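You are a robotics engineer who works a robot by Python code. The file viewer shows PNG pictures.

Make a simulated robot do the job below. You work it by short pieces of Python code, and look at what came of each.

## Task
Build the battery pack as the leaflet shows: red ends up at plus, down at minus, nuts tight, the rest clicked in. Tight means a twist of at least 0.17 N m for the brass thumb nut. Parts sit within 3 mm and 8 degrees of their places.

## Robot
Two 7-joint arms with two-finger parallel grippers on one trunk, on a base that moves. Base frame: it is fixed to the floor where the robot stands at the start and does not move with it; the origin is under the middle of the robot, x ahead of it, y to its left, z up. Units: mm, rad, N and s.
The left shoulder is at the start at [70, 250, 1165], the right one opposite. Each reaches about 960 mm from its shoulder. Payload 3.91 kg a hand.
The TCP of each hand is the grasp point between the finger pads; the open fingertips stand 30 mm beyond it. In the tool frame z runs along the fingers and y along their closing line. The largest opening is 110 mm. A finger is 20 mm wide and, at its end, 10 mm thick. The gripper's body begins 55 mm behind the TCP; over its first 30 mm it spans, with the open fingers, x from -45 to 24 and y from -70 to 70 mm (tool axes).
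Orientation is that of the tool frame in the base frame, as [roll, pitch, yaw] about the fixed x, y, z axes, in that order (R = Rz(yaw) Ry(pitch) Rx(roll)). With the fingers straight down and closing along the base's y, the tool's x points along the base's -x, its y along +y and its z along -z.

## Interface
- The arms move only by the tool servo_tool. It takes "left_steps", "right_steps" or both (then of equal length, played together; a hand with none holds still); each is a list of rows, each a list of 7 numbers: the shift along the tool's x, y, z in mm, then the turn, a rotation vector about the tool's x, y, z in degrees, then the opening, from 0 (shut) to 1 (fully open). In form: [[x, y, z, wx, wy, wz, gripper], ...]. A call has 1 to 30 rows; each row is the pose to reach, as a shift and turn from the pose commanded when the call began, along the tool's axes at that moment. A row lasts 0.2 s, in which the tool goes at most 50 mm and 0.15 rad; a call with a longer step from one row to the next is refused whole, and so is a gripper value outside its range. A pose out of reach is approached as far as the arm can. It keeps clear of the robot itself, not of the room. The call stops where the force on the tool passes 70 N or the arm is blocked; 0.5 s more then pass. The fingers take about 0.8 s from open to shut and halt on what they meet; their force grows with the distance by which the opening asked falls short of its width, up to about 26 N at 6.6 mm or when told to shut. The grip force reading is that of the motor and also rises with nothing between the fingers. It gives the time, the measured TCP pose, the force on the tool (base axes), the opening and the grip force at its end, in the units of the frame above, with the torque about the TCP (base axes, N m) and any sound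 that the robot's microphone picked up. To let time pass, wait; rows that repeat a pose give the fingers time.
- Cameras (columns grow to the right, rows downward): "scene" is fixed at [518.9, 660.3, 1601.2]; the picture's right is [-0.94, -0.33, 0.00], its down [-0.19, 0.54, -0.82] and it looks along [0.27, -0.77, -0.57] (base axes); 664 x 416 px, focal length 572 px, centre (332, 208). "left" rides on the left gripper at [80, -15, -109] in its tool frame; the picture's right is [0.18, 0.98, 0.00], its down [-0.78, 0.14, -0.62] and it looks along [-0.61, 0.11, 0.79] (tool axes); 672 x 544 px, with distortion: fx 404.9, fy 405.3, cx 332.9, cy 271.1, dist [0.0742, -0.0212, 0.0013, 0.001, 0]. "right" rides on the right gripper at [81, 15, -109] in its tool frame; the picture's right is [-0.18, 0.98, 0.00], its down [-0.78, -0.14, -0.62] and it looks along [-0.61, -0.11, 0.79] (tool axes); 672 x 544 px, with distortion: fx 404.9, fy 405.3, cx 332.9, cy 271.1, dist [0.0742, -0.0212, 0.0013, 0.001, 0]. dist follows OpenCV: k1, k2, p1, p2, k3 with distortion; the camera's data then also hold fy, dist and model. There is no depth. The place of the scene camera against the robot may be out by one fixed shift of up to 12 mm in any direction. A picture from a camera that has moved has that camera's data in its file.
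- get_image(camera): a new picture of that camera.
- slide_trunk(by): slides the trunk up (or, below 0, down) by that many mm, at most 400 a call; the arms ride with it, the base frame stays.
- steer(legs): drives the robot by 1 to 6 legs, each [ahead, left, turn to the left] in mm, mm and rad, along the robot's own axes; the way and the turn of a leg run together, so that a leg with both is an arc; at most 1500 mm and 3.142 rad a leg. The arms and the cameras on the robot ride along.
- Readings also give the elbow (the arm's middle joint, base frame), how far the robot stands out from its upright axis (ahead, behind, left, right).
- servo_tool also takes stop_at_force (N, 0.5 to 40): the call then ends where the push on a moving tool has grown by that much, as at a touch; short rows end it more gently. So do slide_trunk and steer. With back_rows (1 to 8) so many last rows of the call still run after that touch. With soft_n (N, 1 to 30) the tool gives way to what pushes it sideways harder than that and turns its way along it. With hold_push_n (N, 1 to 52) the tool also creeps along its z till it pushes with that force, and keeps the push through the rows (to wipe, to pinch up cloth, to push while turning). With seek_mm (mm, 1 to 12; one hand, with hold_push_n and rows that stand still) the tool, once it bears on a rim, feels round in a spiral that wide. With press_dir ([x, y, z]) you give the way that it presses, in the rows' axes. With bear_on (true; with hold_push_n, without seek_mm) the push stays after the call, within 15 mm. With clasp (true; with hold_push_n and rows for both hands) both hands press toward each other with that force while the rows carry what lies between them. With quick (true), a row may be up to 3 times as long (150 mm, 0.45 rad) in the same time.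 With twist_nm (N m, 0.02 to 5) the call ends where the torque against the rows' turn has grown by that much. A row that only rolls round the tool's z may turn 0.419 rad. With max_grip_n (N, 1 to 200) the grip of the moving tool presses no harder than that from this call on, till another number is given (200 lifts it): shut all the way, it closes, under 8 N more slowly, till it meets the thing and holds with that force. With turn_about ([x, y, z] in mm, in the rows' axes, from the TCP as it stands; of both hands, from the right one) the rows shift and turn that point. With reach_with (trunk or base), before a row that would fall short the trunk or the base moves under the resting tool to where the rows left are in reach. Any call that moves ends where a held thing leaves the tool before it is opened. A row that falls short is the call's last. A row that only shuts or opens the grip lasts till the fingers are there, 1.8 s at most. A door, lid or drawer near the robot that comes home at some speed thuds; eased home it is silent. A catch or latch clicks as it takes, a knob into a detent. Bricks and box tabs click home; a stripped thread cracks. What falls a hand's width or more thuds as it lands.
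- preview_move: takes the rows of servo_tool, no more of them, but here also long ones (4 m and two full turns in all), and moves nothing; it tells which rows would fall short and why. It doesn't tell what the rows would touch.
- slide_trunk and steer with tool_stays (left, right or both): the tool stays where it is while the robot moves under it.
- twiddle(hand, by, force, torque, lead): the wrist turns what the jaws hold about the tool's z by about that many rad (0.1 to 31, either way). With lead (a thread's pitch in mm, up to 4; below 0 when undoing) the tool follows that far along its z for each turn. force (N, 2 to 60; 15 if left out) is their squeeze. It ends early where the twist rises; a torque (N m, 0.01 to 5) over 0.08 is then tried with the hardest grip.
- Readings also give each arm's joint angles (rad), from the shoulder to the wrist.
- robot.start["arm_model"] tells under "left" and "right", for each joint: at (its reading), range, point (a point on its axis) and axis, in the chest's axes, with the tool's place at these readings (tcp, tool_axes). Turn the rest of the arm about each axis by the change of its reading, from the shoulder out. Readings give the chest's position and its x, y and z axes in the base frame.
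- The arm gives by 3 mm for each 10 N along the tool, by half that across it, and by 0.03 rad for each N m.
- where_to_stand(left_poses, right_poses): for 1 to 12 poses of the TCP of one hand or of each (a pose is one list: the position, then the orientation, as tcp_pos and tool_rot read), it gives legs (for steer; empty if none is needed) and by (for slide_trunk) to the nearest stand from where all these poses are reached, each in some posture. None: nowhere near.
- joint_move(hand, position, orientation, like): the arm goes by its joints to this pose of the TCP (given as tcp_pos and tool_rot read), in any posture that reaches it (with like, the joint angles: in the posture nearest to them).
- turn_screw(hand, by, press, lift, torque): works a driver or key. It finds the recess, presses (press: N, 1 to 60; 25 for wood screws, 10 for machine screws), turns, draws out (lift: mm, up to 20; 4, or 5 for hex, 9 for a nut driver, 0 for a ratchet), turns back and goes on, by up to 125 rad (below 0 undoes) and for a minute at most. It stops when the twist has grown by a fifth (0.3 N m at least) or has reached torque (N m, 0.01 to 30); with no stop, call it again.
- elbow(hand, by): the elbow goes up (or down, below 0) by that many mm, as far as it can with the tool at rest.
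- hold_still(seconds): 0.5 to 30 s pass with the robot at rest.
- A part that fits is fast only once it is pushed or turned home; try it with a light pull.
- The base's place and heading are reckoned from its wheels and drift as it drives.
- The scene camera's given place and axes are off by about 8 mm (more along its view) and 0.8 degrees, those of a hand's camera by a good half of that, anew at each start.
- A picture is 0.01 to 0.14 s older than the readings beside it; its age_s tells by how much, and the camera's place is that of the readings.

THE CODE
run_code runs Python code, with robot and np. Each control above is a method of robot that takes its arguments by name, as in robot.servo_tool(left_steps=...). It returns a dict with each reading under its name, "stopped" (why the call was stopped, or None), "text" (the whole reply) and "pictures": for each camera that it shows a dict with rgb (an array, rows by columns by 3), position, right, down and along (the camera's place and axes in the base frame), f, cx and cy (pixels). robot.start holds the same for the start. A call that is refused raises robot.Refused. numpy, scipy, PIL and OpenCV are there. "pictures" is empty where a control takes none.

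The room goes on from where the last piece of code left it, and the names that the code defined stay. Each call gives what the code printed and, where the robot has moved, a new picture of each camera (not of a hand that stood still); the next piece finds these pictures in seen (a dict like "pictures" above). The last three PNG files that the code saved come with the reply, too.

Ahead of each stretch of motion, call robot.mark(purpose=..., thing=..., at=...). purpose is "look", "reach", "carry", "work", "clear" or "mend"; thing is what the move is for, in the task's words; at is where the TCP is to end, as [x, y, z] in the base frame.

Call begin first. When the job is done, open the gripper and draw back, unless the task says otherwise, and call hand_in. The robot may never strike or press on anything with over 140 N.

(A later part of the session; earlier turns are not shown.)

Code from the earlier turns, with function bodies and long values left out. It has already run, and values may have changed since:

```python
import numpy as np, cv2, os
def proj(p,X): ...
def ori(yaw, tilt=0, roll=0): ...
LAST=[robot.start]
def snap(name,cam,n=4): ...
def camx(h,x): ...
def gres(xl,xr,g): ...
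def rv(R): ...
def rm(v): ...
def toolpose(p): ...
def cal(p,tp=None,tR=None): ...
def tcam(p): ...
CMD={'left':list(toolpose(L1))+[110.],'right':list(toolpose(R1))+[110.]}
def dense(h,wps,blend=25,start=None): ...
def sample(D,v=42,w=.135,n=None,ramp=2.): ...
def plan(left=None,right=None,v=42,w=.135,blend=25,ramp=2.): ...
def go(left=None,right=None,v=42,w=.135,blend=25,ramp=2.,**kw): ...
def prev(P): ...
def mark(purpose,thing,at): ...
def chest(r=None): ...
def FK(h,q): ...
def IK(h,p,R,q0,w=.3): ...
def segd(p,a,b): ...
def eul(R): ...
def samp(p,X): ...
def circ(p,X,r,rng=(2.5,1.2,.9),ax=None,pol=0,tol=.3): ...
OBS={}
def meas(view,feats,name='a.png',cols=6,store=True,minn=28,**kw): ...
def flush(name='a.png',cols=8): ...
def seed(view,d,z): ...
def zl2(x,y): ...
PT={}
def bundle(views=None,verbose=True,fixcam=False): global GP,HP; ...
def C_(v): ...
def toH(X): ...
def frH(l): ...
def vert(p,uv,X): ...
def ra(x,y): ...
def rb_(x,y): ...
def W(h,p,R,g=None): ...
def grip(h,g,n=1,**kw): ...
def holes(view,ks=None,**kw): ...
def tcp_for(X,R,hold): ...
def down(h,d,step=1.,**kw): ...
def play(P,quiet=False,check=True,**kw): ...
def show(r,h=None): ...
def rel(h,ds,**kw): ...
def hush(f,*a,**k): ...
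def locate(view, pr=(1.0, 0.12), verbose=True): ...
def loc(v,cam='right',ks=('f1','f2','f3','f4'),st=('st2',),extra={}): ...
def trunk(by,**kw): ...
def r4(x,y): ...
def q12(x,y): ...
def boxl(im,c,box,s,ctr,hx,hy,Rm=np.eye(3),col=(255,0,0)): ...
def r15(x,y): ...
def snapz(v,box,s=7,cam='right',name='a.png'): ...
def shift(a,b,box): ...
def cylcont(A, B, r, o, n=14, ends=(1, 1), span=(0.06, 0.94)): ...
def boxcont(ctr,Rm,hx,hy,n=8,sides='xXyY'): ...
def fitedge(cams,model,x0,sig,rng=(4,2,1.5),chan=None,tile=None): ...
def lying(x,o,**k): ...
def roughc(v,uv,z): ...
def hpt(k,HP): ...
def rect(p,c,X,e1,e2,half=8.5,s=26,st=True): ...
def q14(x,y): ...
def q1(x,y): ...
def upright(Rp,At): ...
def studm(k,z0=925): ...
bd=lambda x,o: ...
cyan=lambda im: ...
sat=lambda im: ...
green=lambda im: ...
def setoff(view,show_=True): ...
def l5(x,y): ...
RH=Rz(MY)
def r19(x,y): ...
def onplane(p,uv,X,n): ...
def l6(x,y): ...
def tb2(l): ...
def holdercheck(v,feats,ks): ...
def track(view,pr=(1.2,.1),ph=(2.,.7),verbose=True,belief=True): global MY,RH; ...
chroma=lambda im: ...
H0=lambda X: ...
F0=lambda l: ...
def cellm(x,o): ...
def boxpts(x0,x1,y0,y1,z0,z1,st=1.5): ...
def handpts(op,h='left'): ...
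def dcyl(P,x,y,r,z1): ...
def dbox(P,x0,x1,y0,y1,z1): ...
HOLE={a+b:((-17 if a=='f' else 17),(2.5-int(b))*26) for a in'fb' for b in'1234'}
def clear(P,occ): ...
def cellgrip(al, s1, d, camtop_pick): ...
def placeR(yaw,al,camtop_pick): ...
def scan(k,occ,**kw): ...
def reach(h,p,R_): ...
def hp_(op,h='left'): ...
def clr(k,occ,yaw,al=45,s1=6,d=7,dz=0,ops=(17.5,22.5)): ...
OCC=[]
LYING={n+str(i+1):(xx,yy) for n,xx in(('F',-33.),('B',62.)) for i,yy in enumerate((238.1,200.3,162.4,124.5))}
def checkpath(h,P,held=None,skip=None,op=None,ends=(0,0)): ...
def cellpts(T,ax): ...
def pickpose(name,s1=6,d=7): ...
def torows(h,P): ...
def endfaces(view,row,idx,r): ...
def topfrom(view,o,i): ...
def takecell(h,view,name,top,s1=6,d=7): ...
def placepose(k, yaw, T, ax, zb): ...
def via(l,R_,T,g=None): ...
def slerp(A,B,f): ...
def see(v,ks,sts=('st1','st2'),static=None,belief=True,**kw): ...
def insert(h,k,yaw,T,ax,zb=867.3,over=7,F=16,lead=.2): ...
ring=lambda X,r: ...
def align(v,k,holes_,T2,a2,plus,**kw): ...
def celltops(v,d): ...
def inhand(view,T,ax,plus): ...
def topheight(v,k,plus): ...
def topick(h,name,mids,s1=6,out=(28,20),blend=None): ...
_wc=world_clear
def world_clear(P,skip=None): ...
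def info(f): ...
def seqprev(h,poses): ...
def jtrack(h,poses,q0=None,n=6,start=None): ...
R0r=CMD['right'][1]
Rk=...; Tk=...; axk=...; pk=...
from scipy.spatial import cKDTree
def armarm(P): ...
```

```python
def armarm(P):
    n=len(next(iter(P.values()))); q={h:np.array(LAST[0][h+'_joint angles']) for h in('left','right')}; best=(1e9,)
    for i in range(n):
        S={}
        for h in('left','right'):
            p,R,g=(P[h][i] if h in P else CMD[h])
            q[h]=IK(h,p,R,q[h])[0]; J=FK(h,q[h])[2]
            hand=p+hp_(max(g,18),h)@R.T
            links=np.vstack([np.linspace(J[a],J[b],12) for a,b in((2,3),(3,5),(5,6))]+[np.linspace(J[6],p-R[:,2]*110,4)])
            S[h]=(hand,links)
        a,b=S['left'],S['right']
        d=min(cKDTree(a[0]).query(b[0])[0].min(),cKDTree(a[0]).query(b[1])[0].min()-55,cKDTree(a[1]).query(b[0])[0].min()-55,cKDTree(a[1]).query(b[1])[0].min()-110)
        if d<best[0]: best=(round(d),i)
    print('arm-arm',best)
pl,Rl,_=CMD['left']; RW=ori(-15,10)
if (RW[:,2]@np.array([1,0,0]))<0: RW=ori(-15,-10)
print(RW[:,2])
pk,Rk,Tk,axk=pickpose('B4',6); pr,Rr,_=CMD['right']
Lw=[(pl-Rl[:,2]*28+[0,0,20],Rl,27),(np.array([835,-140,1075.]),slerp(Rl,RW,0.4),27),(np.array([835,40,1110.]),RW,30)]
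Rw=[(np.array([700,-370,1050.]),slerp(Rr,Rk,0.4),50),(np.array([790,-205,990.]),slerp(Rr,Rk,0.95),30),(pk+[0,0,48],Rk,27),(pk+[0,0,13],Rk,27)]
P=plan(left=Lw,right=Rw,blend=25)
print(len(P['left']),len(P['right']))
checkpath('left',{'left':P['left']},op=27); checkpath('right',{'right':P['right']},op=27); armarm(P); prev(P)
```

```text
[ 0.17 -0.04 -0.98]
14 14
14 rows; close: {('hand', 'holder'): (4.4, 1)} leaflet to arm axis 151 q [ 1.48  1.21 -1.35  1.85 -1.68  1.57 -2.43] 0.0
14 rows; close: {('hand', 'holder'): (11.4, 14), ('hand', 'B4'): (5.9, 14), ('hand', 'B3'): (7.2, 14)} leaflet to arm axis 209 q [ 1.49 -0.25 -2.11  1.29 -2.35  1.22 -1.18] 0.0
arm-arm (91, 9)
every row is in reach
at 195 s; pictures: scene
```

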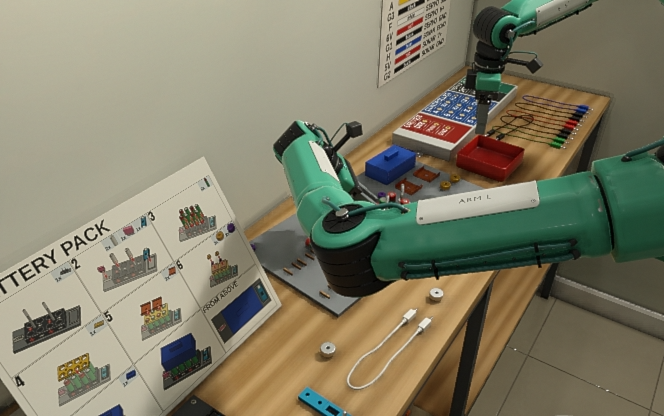

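```python
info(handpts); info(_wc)
for nm in('B4','B3'):
    pk,Rk,Tk,axk=pickpose(nm,6)
    HPp=hp_(27,'right'); Pw=pk+HPp@Rk.T
    print(nm,{k:round(float(v),1) for k,v in world_clear(Pw).items() if v<25}, 'lowest',Pw[:,2].min())
    Ph=np.array([toH(x) for x in Pw])
    for k in('f1','b1'):
        d=np.hypot(np.maximum(np.hypot(Ph[:,0]-HOLE[k][0],Ph[:,1]-HOLE[k][1])-9,0),np.maximum(Ph[:,2]-932,0)); i=d.argmin(); print(k,d[i],HPp[i],Ph[i])
print(HPp.min(0),HPp.max(0))
for z in range(-160,-50,10):
    m=(HPp[:,2]>=z)&(HPp[:,2]<z+10)
    if m.any(): print(z,HPp[m].min(0)[:2],HPp[m].max(0)[:2])
```

```text
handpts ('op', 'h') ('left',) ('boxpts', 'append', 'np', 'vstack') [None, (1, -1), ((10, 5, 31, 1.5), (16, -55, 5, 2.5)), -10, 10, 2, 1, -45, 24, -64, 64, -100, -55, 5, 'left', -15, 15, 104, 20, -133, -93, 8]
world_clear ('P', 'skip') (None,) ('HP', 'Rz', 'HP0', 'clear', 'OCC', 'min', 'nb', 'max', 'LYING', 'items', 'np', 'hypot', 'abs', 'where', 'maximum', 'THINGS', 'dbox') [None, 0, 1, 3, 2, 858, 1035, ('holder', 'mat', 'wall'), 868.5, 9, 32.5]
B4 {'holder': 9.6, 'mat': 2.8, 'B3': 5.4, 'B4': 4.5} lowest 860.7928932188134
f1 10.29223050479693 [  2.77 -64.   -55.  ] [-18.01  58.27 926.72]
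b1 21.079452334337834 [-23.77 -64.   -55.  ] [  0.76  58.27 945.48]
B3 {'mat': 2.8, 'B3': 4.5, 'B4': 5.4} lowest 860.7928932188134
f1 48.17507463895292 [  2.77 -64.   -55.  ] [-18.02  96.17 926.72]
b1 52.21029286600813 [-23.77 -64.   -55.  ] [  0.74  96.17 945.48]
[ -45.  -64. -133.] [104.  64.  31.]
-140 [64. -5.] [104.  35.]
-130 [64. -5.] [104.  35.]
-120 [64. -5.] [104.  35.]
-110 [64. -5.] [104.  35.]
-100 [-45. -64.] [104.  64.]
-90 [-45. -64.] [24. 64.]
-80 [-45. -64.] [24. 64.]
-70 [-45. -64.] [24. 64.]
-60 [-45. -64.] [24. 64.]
at 195 s; pictures: none, as the robot has not moved
```

```python
pk,Rk,Tk,axk=pickpose('B4',6)
mark('reach','cell',pk+[0,0,13]); r=play(P); 
snap('R28','right')
o=endfaces('R28','B',[4,3],7.); flush('b.png')
print(o)
```

```text
left cmd [ 835.   40. 1110.] read-cmd [ 1.8 -0.8  0.7] [-0.   -0.15 -0.5 ]
right cmd [ 797.22 -195.19  902.78] read-cmd [ 1.78 -1.01  1.32] [-0.01 -0.09 -0.19]
 t 199.1  chest z 1270.5
  left [836.8, 39.2, 1110.7] F [1.0, -0.3, -0.6] T [-0.02, 0.03, -0.02] op 29.2 g 0.0 q [ 1.44  1.21 -1.33  1.86 -1.7   1.56 -2.43]
  right [799.0, -196.2, 904.1] F [0.5, 0.2, 0.9] T [0.0, -0.01, 0.02] op 26.7 g 0.2 q [ 1.49 -0.26 -2.13  1.29 -2.35  1.21 -1.15]
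B 4 [ 30.   124.76 868.99] 7.1 60
B 3 [ 30.   162.62 869.  ] 7.11 60
{4: {'X': array([ 804.89, -197.96,  868.99]), 'r': np.float64(7.103872314186121), 'uv': array([327.88, 178.26]), 'n': 60, 'ring': array([[ 807.51, -191.36,  868.99],
       [ 807.5 , -191.39,  869.73],
       [ 807.46, -191.5 ,  870.47],
       [ 807.38, -191.68,  871.18],
       [ 807.29, -191.93,  871.88],
       [ 807.16, -192.24,  872.54],
       [ 807.01, -192.62,  873.16],
       [ 806.84, -193.05,  873.74],
       [ 806.64, -193.54,  874.27],
       [ 806.43, -194.08,  874.74],
       [ 806.2 , -194.66,  875.14],
       [ 805.95, -195.27,  875.48],
       [ 805.7 , -195.92,  875.74],
       [ 805.43, -196.59,  875.94],
       [ 805.16, -197.27,  876.05],
       [ 804.89, -197.96,  876.09],
       [ 804.61, -198.65,  876.05],
       [ 804.34, -199.33,  875.94],
       [ 804.07, -200.  ,  875.74],
       [ 803.82, -200.64,  875.48],
       [ 803.57, -201.26,  875.14],
       [ 803.34, -201.84,  874.74],
       [ 803.13, -202.38,  874.27],
       [ 802.93, -202.86,  873.74],
       [ 802.76, -203.3 ,  873.16],
       [ 802.61, -203.68,  872.54],
       [ 802.49, -203.99,  871.88],
       [ 802.39, -204.24,  871.18],
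       [ 802.32, -204.42,  870.47],
       [ 802.27, -204.52,  869.73],
       [ 802.26, -204.56,  868.99],
       [ 802.27, -204.52,  868.25],
       [ 802.32, -204.42,  867.51],
       [ 802.39, -204.24,  866.79],
       [ 802.49, -203.99,  866.1 ],
       [ 802.61, -203.68,  865.44],
       [ 802.76, -203.3 ,  864.81],
       [ 802.93, -202.86,  864.23],
       [ 803.13, -202.38,  863.71],
       [ 803.34, -201.84,  863.24],
       [ 803.57, -201.26,  862.84],
       [ 803.82, -200.64,  862.5 ],
       [ 804.07, -200.  ,  862.23],
       [ 804.34, -199.33,  862.04],
       [ 804.61, -198.65,  861.92],
       [ 804.89, -197.96,  861.88],
       [ 805.16, -197.27,  861.92],
       [ 805.43, -196.59,  862.04],
       [ 805.7 , -195.92,  862.23],
       [ 805.95, -195.27,  862.5 ],
       [ 806.2 , -194.66,  862.84],
       [ 806.43, -194.08,  863.24],
       [ 806.64, -193.54,  863.71],
       [ 806.84, -193.05,  864.23],
       [ 807.01, -192.62,  864.81],
       [ 807.16, -192.24,  865.44],
       [ 807.29, -191.93,  866.1 ],
       [ 807.38, -191.68,  866.79],
       [ 807.46, -191.5 ,  867.51],
       [ 807.5 , -191.39,  868.25]])}, 3: {'X': array([ 818.89, -162.78,  869.  ]), 'r': np.float64(7.106950586054886), 'uv': array([433.66, 159.16]), 'n': 60, 'ring': array([[ 821.52, -156.18,  869.  ],
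       [ 821.5 , -156.21,  869.74],
       [ 821.46, -156.32,  870.48],
       [ 821.39, -156.5 ,  871.2 ],
       [ 821.29, -156.75,  871.89],
       [ 821.16, -157.06,  872.55],
       [ 821.01, -157.44,  873.18],
       [ 820.84, -157.87,  873.76],
       [ 820.65, -158.36,  874.28],
       [ 820.43, -158.9 ,  874.75],
       [ 820.2 , -159.48,  875.15],
       [ 819.96, -160.1 ,  875.49],
       [ 819.7 , -160.74,  875.76],
       [ 819.43, -161.41,  875.95],
       [ 819.16, -162.09,  876.07],
       [ 818.89, -162.78,  876.11],
       [ 818.61, -163.47,  876.07],
       [ 818.34, -164.15,  875.95],
       [ 818.08, -164.82,  875.76],
       [ 817.82, -165.47,  875.49],
       [ 817.57, -166.08,  875.15],
       [ 817.34, -166.66,  874.75],
       [ 817.13, -167.2 ,  874.28],
       [ 816.93, -167.69,  873.76],
       [ 816.76, -168.12,  873.18],
       [ 816.61, -168.5 ,  872.55],
       [ 816.49, -168.81,  871.89],
       [ 816.39, -169.06,  871.2 ],
       [ 816.32, -169.24,  870.48],
       [ 816.27, -169.35,  869.74],
       [ 816.26, -169.38,  869.  ],
       [ 816.27, -169.35,  868.26],
       [ 816.32, -169.24,  867.52],
       [ 816.39, -169.06,  866.8 ],
       [ 816.49, -168.81,  866.11],
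       [ 816.61, -168.5 ,  865.45],
       [ 816.76, -168.12,  864.82],
       [ 816.93, -167.69,  864.24],
       [ 817.13, -167.2 ,  863.72],
       [ 817.34, -166.66,  863.25],
       [ 817.57, -166.08,  862.84],
       [ 817.82, -165.47,  862.51],
       [ 818.08, -164.82,  862.24],
       [ 818.34, -164.15,  862.05],
       [ 818.61, -163.47,  861.93],
       [ 818.89, -162.78,  861.89],
       [ 819.16, -162.09,  861.93],
       [ 819.43, -161.41,  862.05],
       [ 819.7 , -160.74,  862.24],
       [ 819.96, -160.1 ,  862.51],
       [ 820.2 , -159.48,  862.84],
       [ 820.43, -158.9 ,  863.25],
       [ 820.65, -158.36,  863.72],
       [ 820.84, -157.87,  864.24],
       [ 821.01, -157.44,  864.82],
       [ 821.16, -157.06,  865.45],
       [ 821.29, -156.75,  866.11],
       [ 821.39, -156.5 ,  866.8 ],
       [ 821.46, -156.32,  867.52],
       [ 821.5 , -156.21,  868.26]])}}
at 199 s; pictures: scene, right, left, b.png
```

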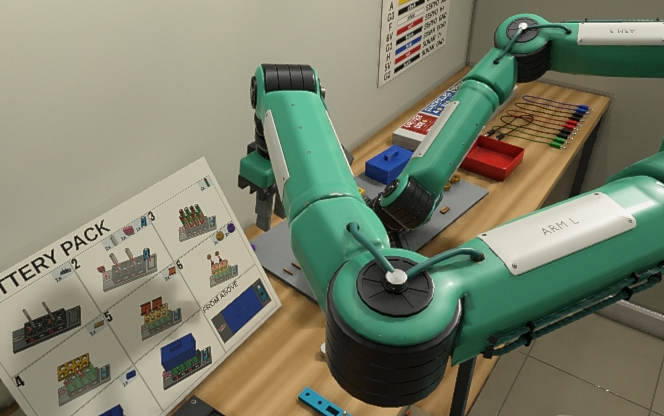

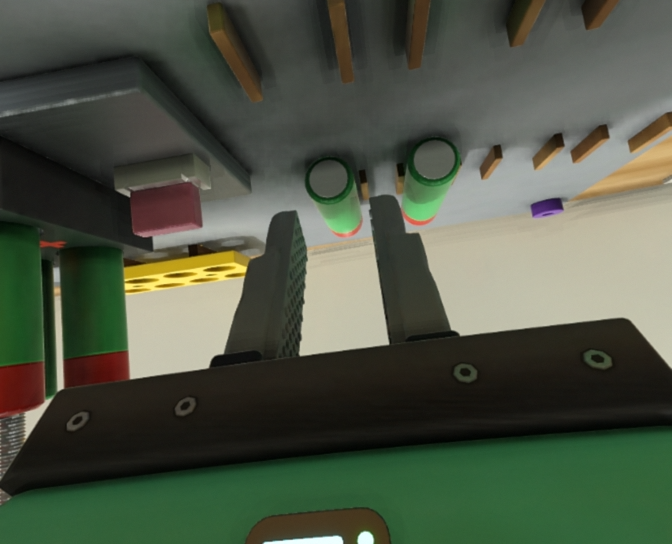

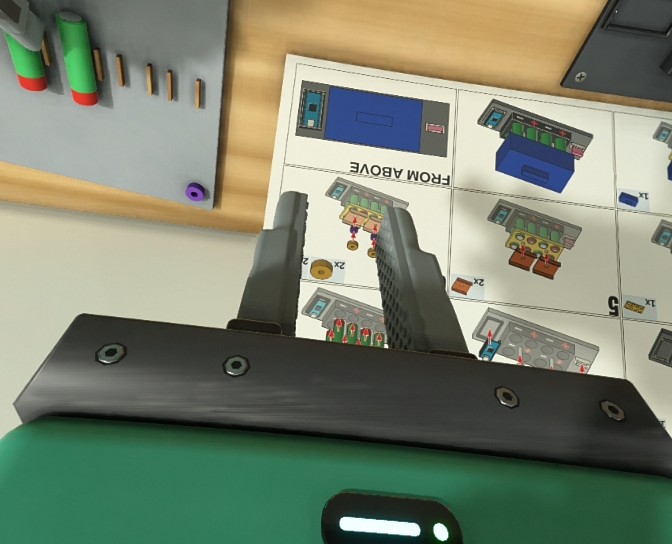

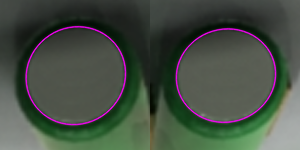

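```python
top=topfrom('R28',o,4); print(top)
setoff('R28')
pk,Rk,Tk,axk=pickpose('B4',6)
tgt=top-Rk@Tk; print(tgt,pk,CMD['right'][0])
mark('reach','cell',tgt)
r=go(right=[(tgt+[0,0,4],Rk,27),(tgt,Rk,27)],v=5,blend=1,ramp=1,stop_at_force=4)
if not r['stopped']:
    r=grip('right',0,max_grip_n=7)
    snap('R29','right')
    print(inhand('R29',Tk,axk,False)); flush('b.png')
```

```text
top [ 30.52 124.72 868.8 ] scale 1.0037
[ 805.35 -198.19  868.8 ]
moved belief right [ 0.65 -0.41  1.41] [-0.   -0.09 -0.23]
[ 797.78 -195.18  890.08] [ 797.22 -195.19  889.78] [ 797.88 -195.6   904.19]
right cmd [ 797.78 -195.18  890.08] read-cmd [ 0.32  0.48 -1.58] [-0.11  0.01  0.19]
 t 200.4  chest z 1269.3
  right [798.1, -194.7, 888.5] F [0.7, -0.7, 0.3] T [-0.03, 0.01, 0.01] op 26.7 g 0.0 q [ 1.43 -0.25 -2.1   1.27 -2.41  1.22 -1.19]
right cmd [ 797.78 -195.18  890.08] read-cmd [ 0.12  0.88 -1.48] [-0.12  0.2   0.4 ]
 t 201.6  chest z 1269.3
  right [797.9, -194.3, 888.6] F [0.03, -0.13, 0.45] T [0.0, -0.01, 0.01] op 17.9 g 6.3 q [ 1.43 -0.25 -2.1   1.26 -2.41  1.23 -1.19]
top off -0.15 -0.15 r 7.15 60 end off [-0.3  -0.18] 0.67 18
(array([ 9.19, -0.15, 20.7 ]), array([-0.71, -0.  ,  0.71]))
at 202 s; pictures: scene, right, b.png
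```

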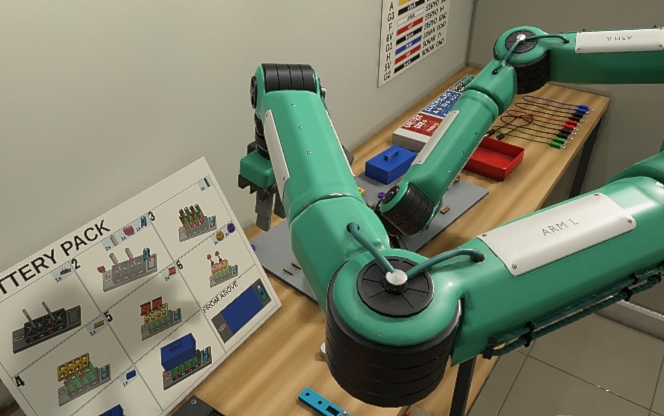

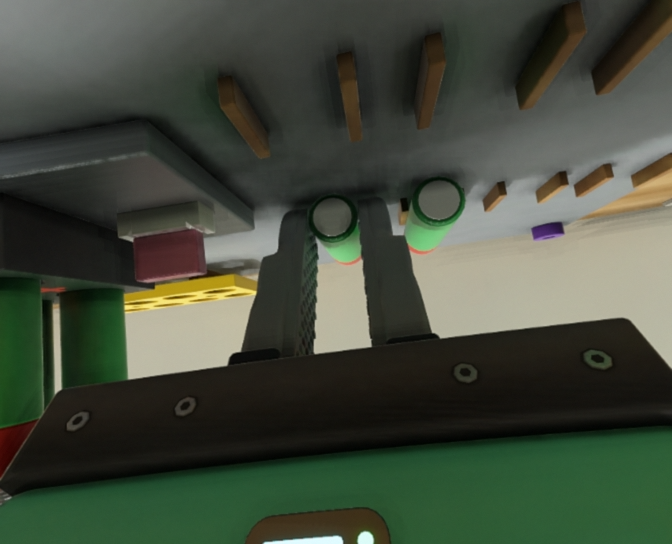

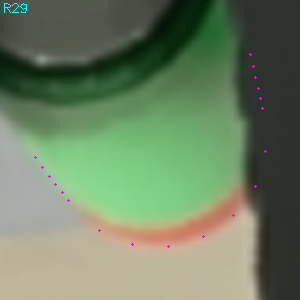

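```python
h='right'; T2=np.array([9.19,-0.15,20.7]); a2=np.array(axk); LYING.pop('B4',None)
def carryplan(h,k,yaw,T2,a2,mid,f=0.5,side=(0,-12)):
    p0,R0_,_=CMD[h]; pp,Rp=placepose(k,yaw,T2,a2,896)
    sd=RH@np.array([side[0],side[1],0])
    wp=[(p0+[0,0,25],R0_,0),(p0+[0,5,85],slerp(R0_,Rp,0.04),0),(np.array(mid,float),slerp(R0_,Rp,f),0),(pp+sd+[0,0,72],slerp(R0_,Rp,0.97),0),(pp+[0,0,25],Rp,0),(pp,Rp,0)]
    P=plan(**{h:wp},blend=22,w=0.145)
    checkpath(h,P,held=cellpts(T2,a2),op=18); armarm(P); prev(P)
    return P,pp,Rp
Pp,tp_,Rp=carryplan('right','f4',68,T2,a2,(760,-260,1050))
```

```text
21 rows; close: {('hand', 'holder'): (8.7, 21), ('hand', 'mat'): (9.2, 1), ('hand', 'B3'): (9.7, 1), ('held', 'holder'): (6.0, 21), ('held', 'mat'): (7.0, 1)} leaflet to arm axis 208 q [ 1.    0.6  -1.32  1.89 -2.1   0.84  0.09] 0.0
arm-arm (124, 2)
every row is in reach
at 202 s; pictures: scene
```

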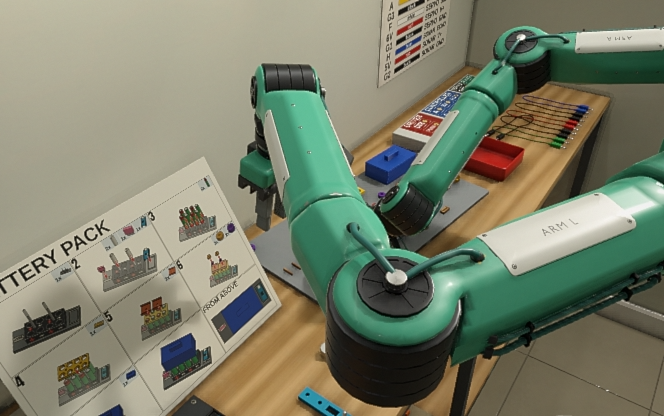

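```python
mark('carry','cell',tp_); r=play(Pp,max_grip_n=18)
snap('R30','right')
T3,am=align('R30','f4',[],T2,a2,False)
p,R,g=CMD['right']; print(T3,am,toH(p+R@(T3+65*a2)))
```

```text
right cmd [ 686.03 -345.66  969.14] read-cmd [0.47 0.16 0.56] [0.1  0.39 0.2 ]
 t 206.2  chest z 1268.8
  right [686.5, -345.5, 969.7] F [-0.1, -0.2, -0.6] T [-0.04, 0.0, -0.01] op 17.3 g 17.1 q [ 1.    0.6  -1.31  1.9  -2.1   0.86  0.09]
R30 corr [ 1.43 -1.65  0.61 -0.03 -0.02 -0.01] holder moved [ 0.01  0.03 -0.02] -> [ 731.31 -299.74  884.65  -21.67] n 3 rms 0.11
top off -0.0 -0.01 r 6.94 60 end off [-2.12  0.79] 0.44 18
foot [-17.32 -40.05 896.83] top [-15.93 -40.7  961.81] (-17, -39.0)
[ 9.18 -0.15 20.69] [-0.7  -0.02  0.71] [-16.46 -40.82 896.81]
at 206 s; pictures: scene, right, b.png
```

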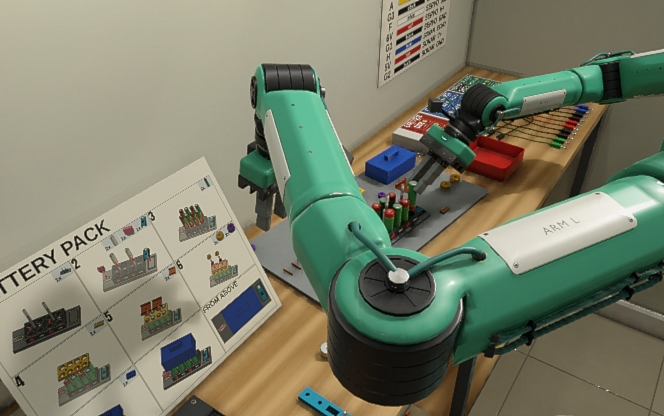

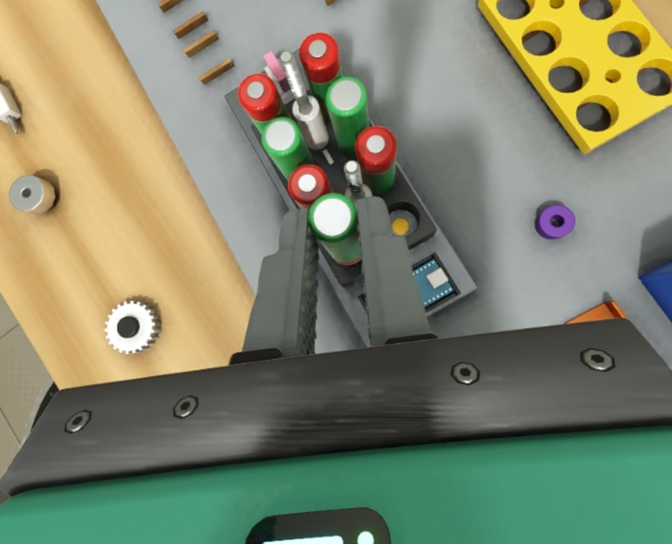

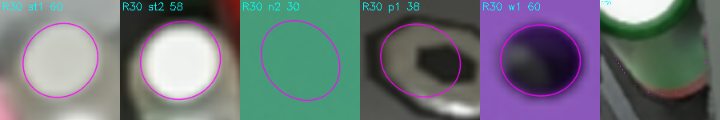

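```python
OBS[:]=[o_ for o_ in OBS if o_[0]!='R30'] if isinstance(OBS,list) else None
print(OBS[-1])
see('R30',['b4'],static={'w1':3.0}); flush('b.png')
p,R,g=CMD['right']; print(toH(p+R@T3),toH(p+R@(T3+65*a2)))
celltops('R30',{'f1':True,'b1':True,'f2':False,'b2':False,'f3':True,'b3':True})
```

```text
Traceback (most recent call last):
  File "code127", line 3, in <module>
    print(OBS[-1])
          ~~~^^^^
KeyError: -1
at 206 s; pictures: none, as the robot has not moved
```

```python
OBS.pop(slice(None),None)
print([ (k,v) for k,v in OBS.items() if 'R30' in str(k)][:6])
see('R30',['b4'],static={'w1':3.0}); flush('b.png')
p,R,g=CMD['right']; print(toH(p+R@T3),toH(p+R@(T3+65*a2)))
celltops('R30',{'f1':True,'b1':True,'f2':False,'b2':False,'f3':True,'b3':True})
```

```text
[(('R30', 'st1'), (np.float64(285.3738000473365), np.float64(56.04967953018695))), (('R30', 'st2'), (np.float64(350.882353199346), np.float64(165.45510573326612))), (('R30', 'w1'), (np.float64(556.7018486200777), np.float64(220.42171088331244)))]
R30 corr [ 1.24 -1.99 -0.53  0.11 -0.32 -0.01] holder moved [-0.43 -0.72 -0.2 ] -> [ 730.89 -300.46  884.65  -21.85] n 4 rms 1.21
[-15.7  -40.28 960.78] [-15.96 -40.14 895.78]
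  f1 [ 0.35 -1.02] 3.95 60
  b1 [-0.15 -0.02] 4.09 60
  f2 [-0.19 -0.16] 6.9 60
  b2 [-0.18 -0.08] 6.95 60
  f3 [-0.39  0.22] 3.98 60
  b3 [-0.16 -0.67] 4.02 60
at 206 s; pictures: b.png
```

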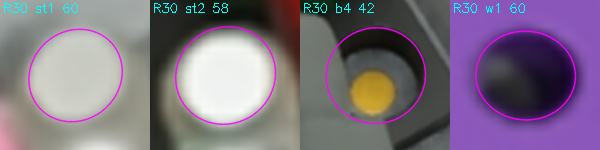

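```python
r=insert('right','f4',68,T3,a2,870,over=0,F=5)
p,R,g=CMD['right']; print(r['stopped'],toH(p+R@(T3+65*a2)))
```

```text
right cmd [ 686.07 -345.67  943.14] read-cmd [-0.77  0.57 -0.04] [ 0.15 -0.06  0.33]
 t 208.5  chest z 1268.8
  right [685.3, -345.1, 943.1] F [1.2, -0.3, -0.1] T [-0.06, -0.03, 0.01] op 17.3 g 17.7 q [ 0.96  0.59 -1.33  1.87 -2.14  0.81  0.08]
None [-17. -39. 870.]
at 209 s; pictures: scene, right
```

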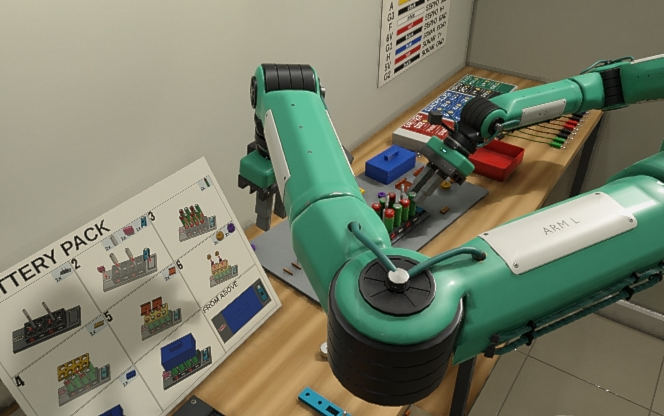

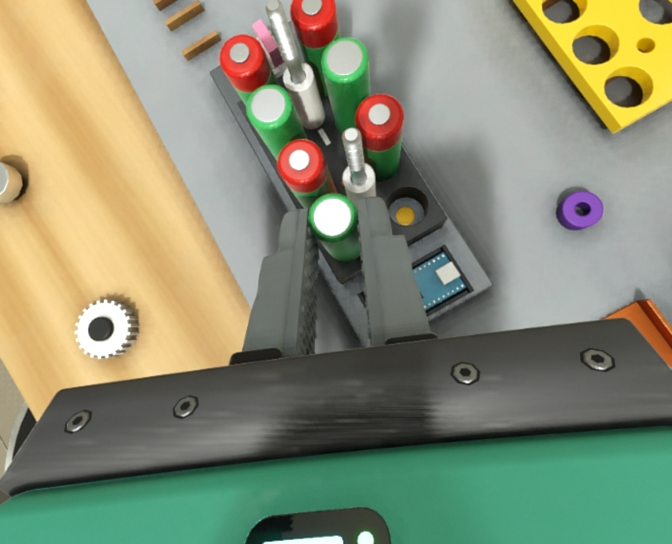

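```python
p,R,g=CMD['right']
print({k:round(float(v),1) for k,v in world_clear(p+hp_(27,'right')@R.T).items() if v<20})
mark('clear','cell',p); r=grip('right',27); OCC.append('f4')
snap('R31','right'); topheight('R31','f4',False)
pk,Rk,Tk,axk=pickpose('B3',6)
wp=[(p-R[:,2]*28+[0,0,22],R,27),(np.array([700,-320,1040.]),slerp(R,Rk,0.25),27),(np.array([775,-220,1040.]),slerp(R,Rk,0.7),27),(pk+[0,0,85],slerp(R,Rk,0.98),27),(pk+[0,0,45],Rk,27),(pk+[0,0,13],Rk,27)]
P=plan(right=wp,blend=22,w=0.145); checkpath('right',P,op=27); armarm(P); prev(P)
```

```text
{'holder': 7.5}
right cmd [ 686.07 -345.67  943.14] read-cmd [-0.47  0.77 -0.04] [ 0.18 -0.03  0.31]
 t 209.1  chest z 1268.8
  right [685.6, -344.9, 943.1] F [0.49, -0.15, -0.16] T [0.01, 0.02, 0.0] op 27.2 g 0.0 q [ 0.96  0.59 -1.33  1.87 -2.14  0.82  0.08]
f4 off [-0.85  0.55] r 6.92 60 z by size 932.7
21 rows; close: {('hand', 'holder'): (4.3, 1), ('hand', 'B3'): (5.9, 21)} leaflet to arm axis 175 q [ 1.42 -0.33 -2.07  1.15 -2.37  1.22 -1.25] 0.0
arm-arm (94, 17)
every row is in reach
at 209 s; pictures: scene, right
```

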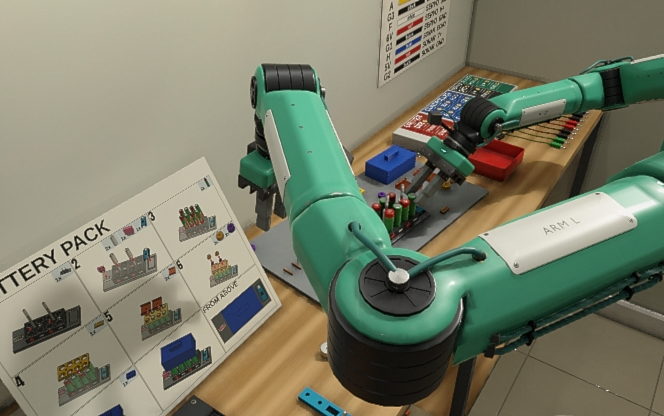

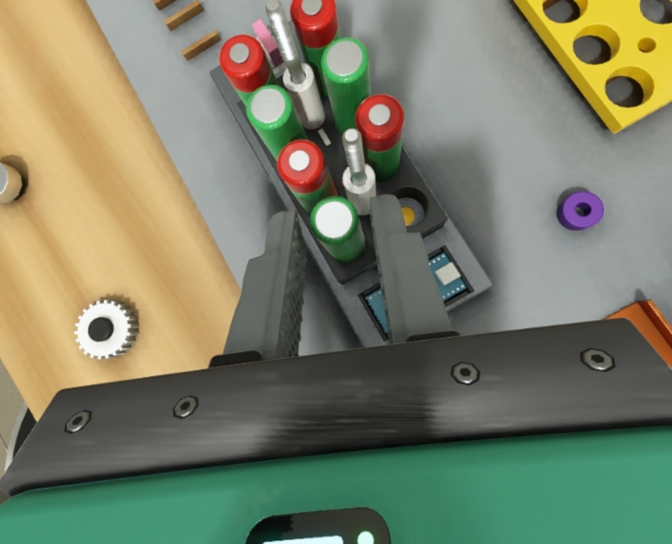

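```python
mark('reach','cell',pk+[0,0,13]); r=play(P)
snap('R32','right')
o=endfaces('R32','B',[3],7.); flush('b.png')
c=C_('R32'); X=o[3]['X']; print(X, o[3]['r'], H0(X))
```

```text
right cmd [ 811.24 -159.98  902.78] read-cmd [-1.24  2.28 -1.48] [-0.34  0.1   0.06]
 t 213.9  chest z 1269.7
  right [810.0, -157.7, 901.3] F [1.2, 0.5, 0.2] T [0.01, 0.0, 0.0] op 27.2 g 0.2 q [ 1.43 -0.34 -2.08  1.15 -2.36  1.23 -1.24]
B 3 [ 30.   162.84 868.34] 7.13 60
[ 818.97 -162.58  868.34] 7.126338638838717 [ 30.   162.84 868.34]
at 214 s; pictures: scene, right, b.png
```

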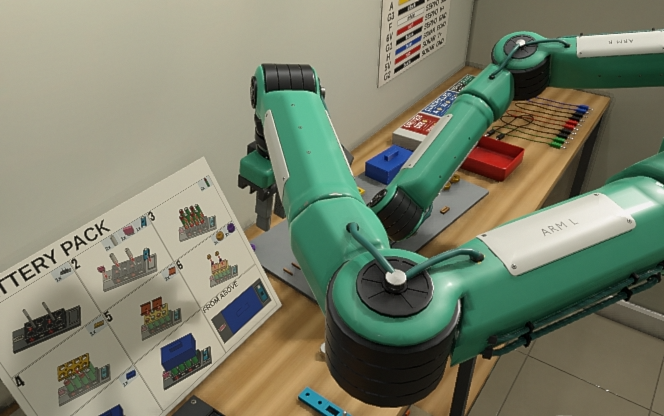

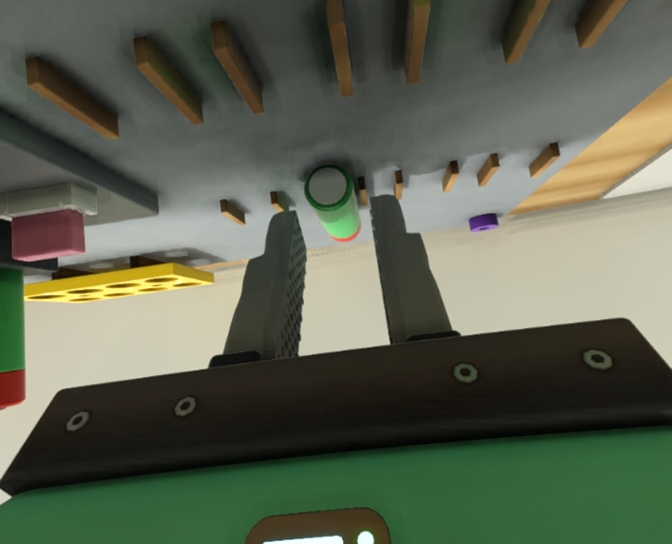

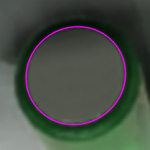

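```python
top=c['position']+(X-c['position'])*1.0037*7.104/o[3]['r']; print(top)
setoff('R32')
tgt=top-Rk@Tk
mark('reach','cell',tgt)
r=go(right=[(tgt+[0,0,4],Rk,27),(tgt,Rk,27)],v=5,blend=1,ramp=1,stop_at_force=4)
if not r['stopped']:
    r=grip('right',0,max_grip_n=7)
    snap('R33','right')
    T2,a_=inhand('R33',Tk,axk,False); flush('b.png'); a2=np.array(axk); LYING.pop('B3',None)
    Pp,tp_,Rp=carryplan('right','b4',127,T2,a2,(790,-260,1040),side=(5,-10))
```

```text
[ 819.04 -162.62  868.31]
moved belief right [-1.43  1.76 -0.9 ] [-0.3   0.03  0.04]
right cmd [ 811.47 -159.61  889.59] read-cmd [0.93 0.51 2.71] [ 0.35 -0.06  0.07]
 t 215.2  chest z 1269.7
  right [812.4, -159.1, 892.3] F [0.2, -0.4, 0.6] T [0.03, -0.03, 0.03] op 27.2 g 0.1 q [ 1.41 -0.34 -2.09  1.13 -2.38  1.2  -1.23]
right cmd [ 811.47 -159.61  889.59] read-cmd [0.73 0.21 2.41] [0.19 0.07 0.16]
 t 216.1  chest z 1269.7
  right [812.2, -159.4, 892.0] F [0.09, -0.02, 0.08] T [0.02, 0.05, -0.01] op 17.8 g 6.6 q [ 1.41 -0.34 -2.09  1.13 -2.37  1.2  -1.23]
top off -0.22 0.04 r 7.16 60 end off [-0.28 -0.3 ] 0.63 19
17 rows; close: {('hand', 'holder'): (11.3, 17), ('hand', 'mat'): (8.8, 1), ('held', 'holder'): (5.9, 16), ('held', 'mat'): (6.4, 1)} leaflet to arm axis 173 q [ 1.18  0.35 -1.35  1.2  -1.16  1.38 -1.46] 0.0
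arm-arm (88, 2)
every row is in reach
at 216 s; pictures: scene, right, b.png
```

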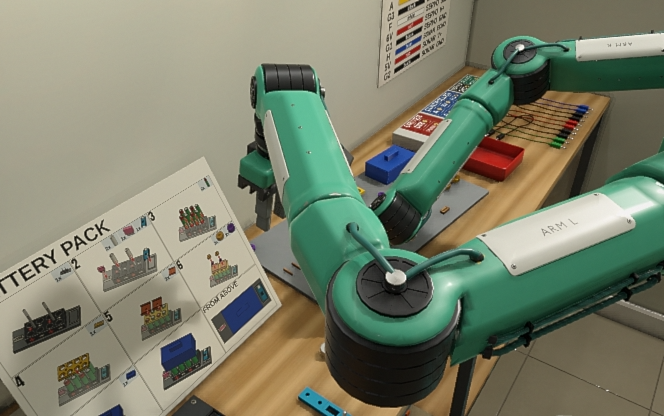

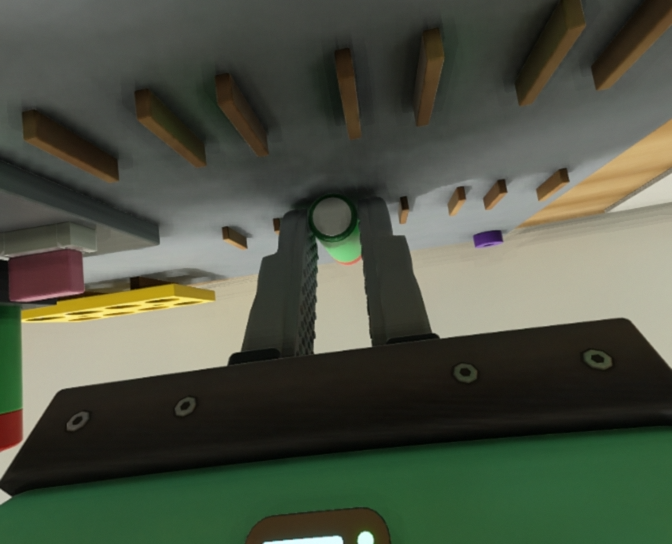

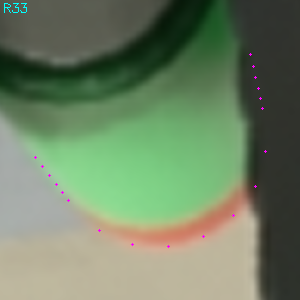

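```python
mark('carry','cell',tp_); r=play(Pp,max_grip_n=18)
snap('R34','right')
T3,am=align('R34','b4',[],T2,a2,False)
p,R,g=CMD['right']; print(T3,am,toH(p+R@(T3+65*a2)))
celltops('R34',{'f1':True,'b1':True,'f2':False,'b2':False,'f3':True,'b3':True,'f4':False})
```

```text
right cmd [ 737.94 -363.51  969.14] read-cmd [ 1.36 -1.19 -1.34] [ 0.09 -0.21 -0.12]
 t 219.9  chest z 1269.8
  right [739.3, -364.7, 967.8] F [-0.2, 0.8, -0.4] T [0.01, -0.03, 0.03] op 16.7 g 17.2 q [ 1.19  0.35 -1.35  1.21 -1.16  1.37 -1.45]
R34 corr [ 1.25 -1.05  1.49  0.   -0.06 -0.1 ] holder moved [0.23 0.09 0.04] -> [ 731.17 -300.82  884.65  -21.93] n 5 rms 2.57
top off 0.01 -0.0 r 6.92 60 end off [-0.69 -0.58] 0.75 12
foot [ 19.76 -40.77 896.4 ] top [ 19.7  -40.56 961.4 ] (17, -39.0)
[ 9.32 -0.22 20.83] [-0.71 -0.01  0.7 ] [ 19.87 -40.32 896.4 ]
  f1 [ 0.74 -1.09] 4.06 60
  b1 [ 0.2  -0.18] 3.96 60
  f2 [ 0.24 -0.22] 6.88 60
  b2 [ 0.19 -0.19] 6.87 60
  f3 [-0.07  0.25] 4.05 60
  b3 [ 0.13 -0.72] 3.95 60
  f4 [ 0.05 -0.4 ] 6.97 60
at 220 s; pictures: scene, right, b.png
```

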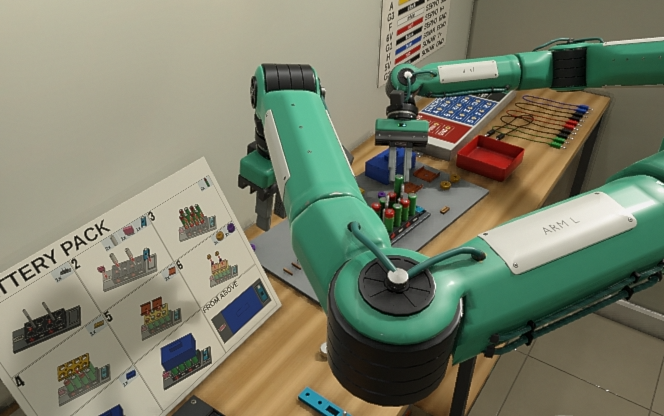

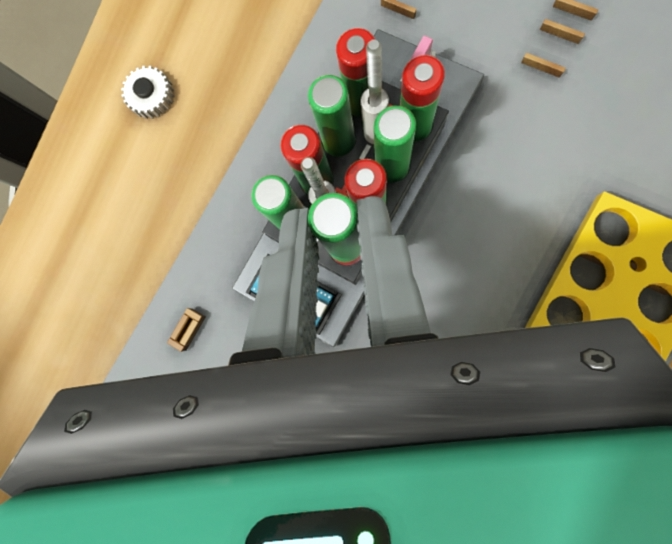

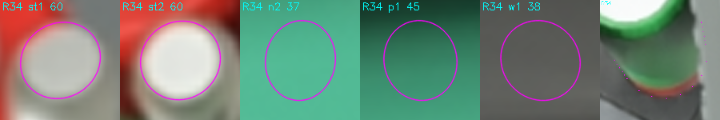

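```python
for k in('n2','p1','w1','n1','p2'): OBS.pop(('R34',k),None)
for k in('yf1','yf2','yf3','yb1'): print(k,PT[k],proj(C_('R34'),PT[k]))
see('R34',[],static={'yf1':9.9,'yf2':9.9}); flush('b.png')
p,R,g=CMD['right']; print(toH(p+R@T3),toH(p+R@(T3+65*a2)))
celltops('R34',{'f1':True,'b1':True,'f2':False,'b2':False,'f3':True,'b3':True,'f4':False})
```

```text
yf1 [ 868.5  -315.75  875.82] [[613.94 224.39]]
yf2 [ 858.9  -339.88  875.89] [[590.23 268.19]]
yf3 [ 849.41 -363.99  875.99] [[567.01 312.2 ]]
yb1 [ 899.92 -328.33  876.06] [[683.65 254.59]]
R34 corr [ 0.74 -0.22  1.52  0.02 -0.02 -0.01] holder moved [-0.01  0.01 -0.  ] -> [ 730.53 -299.98  884.65  -21.84] n 4 rms 0.11
[ 19.72 -40.58 961.43] [ 19.83 -40.34 896.43]
  f1 [ 0.71 -1.08] 4.06 60
  b1 [ 0.18 -0.19] 3.96 60
  f2 [ 0.21 -0.22] 6.89 60
  b2 [ 0.18 -0.2 ] 6.87 60
  f3 [-0.1   0.24] 4.05 60
  b3 [ 0.12 -0.73] 3.95 60
  f4 [ 0.02 -0.41] 6.97 60
at 220 s; pictures: b.png
```

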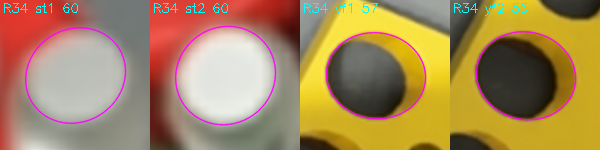

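```python
r=insert('right','b4',127,T3,a2,870,over=0,F=5)
p,R,g=CMD['right']; print(r['stopped'],toH(p+R@(T3+65*a2)))
print({k:round(float(v),1) for k,v in world_clear(p+hp_(27,'right')@R.T).items() if v<20})
```

```text
right cmd [ 737.58 -363.02  943.14] read-cmd [-0.58  1.72 -0.94] [ 0.09 -0.21 -0.13]
 t 222.2  chest z 1269.8
  right [737.0, -361.3, 942.2] F [-0.5, 0.7, -0.3] T [-0.03, -0.03, 0.01] op 16.7 g 16.9 q [ 1.16  0.34 -1.36  1.19 -1.17  1.35 -1.48]
None [ 17. -39. 870.]
{'holder': 4.0}
at 222 s; pictures: scene, right
```

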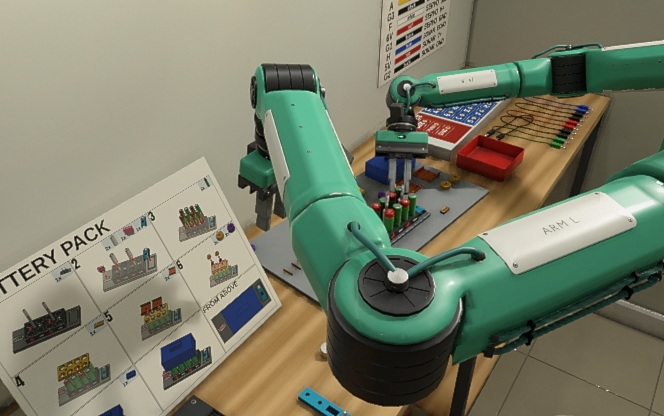

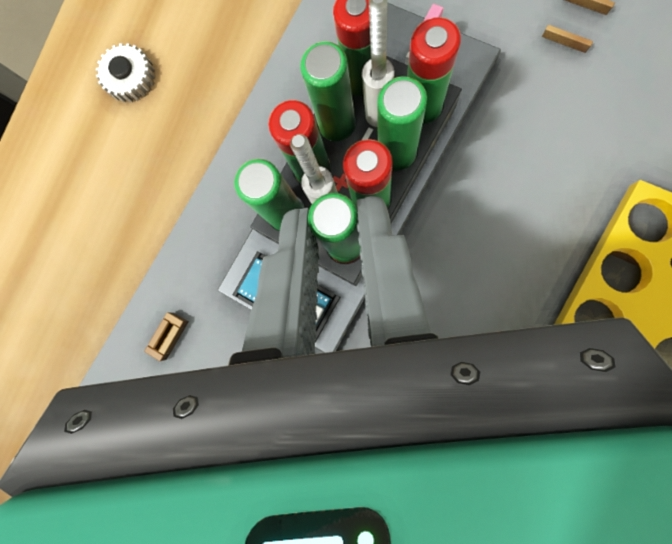

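```python
p,R,g=CMD['right']
mark('clear','cell',p); r=grip('right',27); OCC.append('b4')
snap('R35','right'); topheight('R35','b4',False)
SC=np.mean([PT[k] for k in PT if k[0]=='y'],0); 
dv=np.mean([PT['y'+r_+'1']-PT['y'+r_+'4'] for r_ in 'fb'],0); syaw=np.degrees(np.arctan2(dv[1],dv[0]))-90; print(SC,syaw,np.linalg.norm(dv))
Rs=ori(syaw-90)
hov=np.array([SC[0],SC[1],922.])
wp=[(p-R[:,2]*28+[0,0,22],R,27),(np.array([800,-385,1000.]),slerp(R,Rs,0.55),50),(hov+[-8,0,45],slerp(R,Rs,0.97),76),(hov,Rs,76)]
P=plan(right=wp,blend=22,w=0.145); checkpath('right',P); armarm(P); prev(P)
print(seqprev('right',[(w[0],w[1]) for w in wp]+[(hov-[0,0,26],Rs)]))
```

```text
right cmd [ 737.58 -363.02  943.14] read-cmd [-0.48  1.92 -0.94] [0.01 0.11 0.03]
 t 222.9  chest z 1269.8
  right [737.1, -361.1, 942.2] F [0.05, 0.23, -0.38] T [-0.02, 0.0, 0.01] op 27.1 g 0.1 q [ 1.16  0.33 -1.36  1.18 -1.17  1.35 -1.48]
b4 off [-1.08  0.69] r 6.88 60 z by size 931.8
[ 869.82 -358.18  876.05] -21.753864999585787 77.84976008408702
11 rows; close: {('hand', 'holder'): (4.2, 1)} leaflet to arm axis 330 q [ 1.38 -0.14 -1.7   0.59 -1.6   1.35 -0.79] 0.0
arm-arm (249, 8)
every row is in reach
every row is in reach
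at 223 s; pictures: scene, right
```

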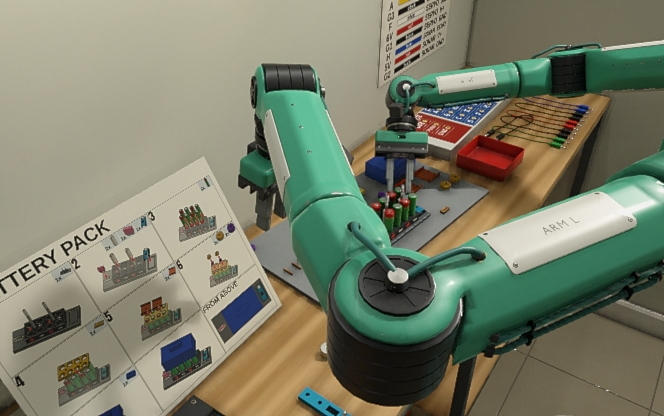

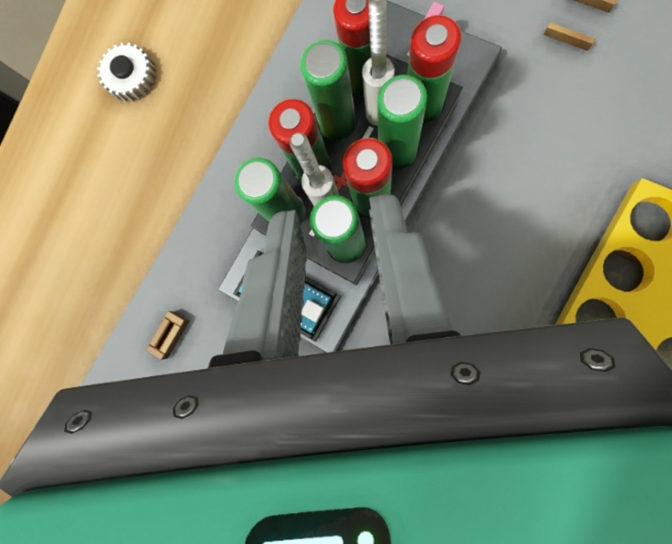

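```python
mark('reach','spacer',hov); r=play(P)
snap('R36','right')
ob=meas('R36',{k:(PT[k],9.9) for k in ('yf1','yf2','yf3','yf4','yb1','yb2','yb3','yb4')}); flush('b.png')
print({k:(np.round(v['X']-PT[k],2),round(v['r'],2),v['n']) for k,v in ob.items()} if isinstance(ob,dict) else ob)
```

```text
right cmd [ 869.82 -358.18  922.  ] read-cmd [-1.02  0.68 -0.8 ] [-0.33  0.1   0.22]
 t 226.3  chest z 1269.2
  right [868.8, -357.5, 921.2] F [-1.3, 0.0, -1.1] T [0.0, -0.01, 0.01] op 74.9 g 0.1 q [ 1.38 -0.13 -1.7   0.63 -1.6   1.36 -0.77]
R36 yf1 [ 868.69 -314.95  875.82] 8.89 42
R36 yf2 [ 860.22 -337.6   875.89] 9.41 32
R36 yf3 [ 848.13 -364.21  875.99] 10.12 55
R36 yf4 [ 838.52 -388.23  876.1 ] 10.08 55
R36 yb1 [ 899.47 -326.68  876.06] 9.37 39
R36 yb2 [ 889.35 -352.57  876.1 ] 10.07 47
R36 yb3 [ 879.66 -376.55  876.23] 10.04 56
R36 yb4 [ 870.04 -400.76  876.17] 10.04 58
{'yf1': (array([0.19, 0.81, 0.  ]), np.float64(8.89), 42), 'yf2': (array([1.32, 2.28, 0.  ]), np.float64(9.41), 32), 'yf3': (array([-1.28, -0.22,  0.  ]), np.float64(10.12), 55), 'yf4': (array([-1.08,  0.09,  0.  ]), np.float64(10.08), 55), 'yb1': (array([-0.45,  1.66,  0.  ]), np.float64(9.37), 39), 'yb2': (array([-0.97, -0.29,  0.  ]), np.float64(10.07), 47), 'yb3': (array([-1.13, -0.03,  0.  ]), np.float64(10.04), 56), 'yb4': (array([-1.06, -0.39,  0.  ]), np.float64(10.04), 58)}
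at 226 s; pictures: scene, right, b.png
```

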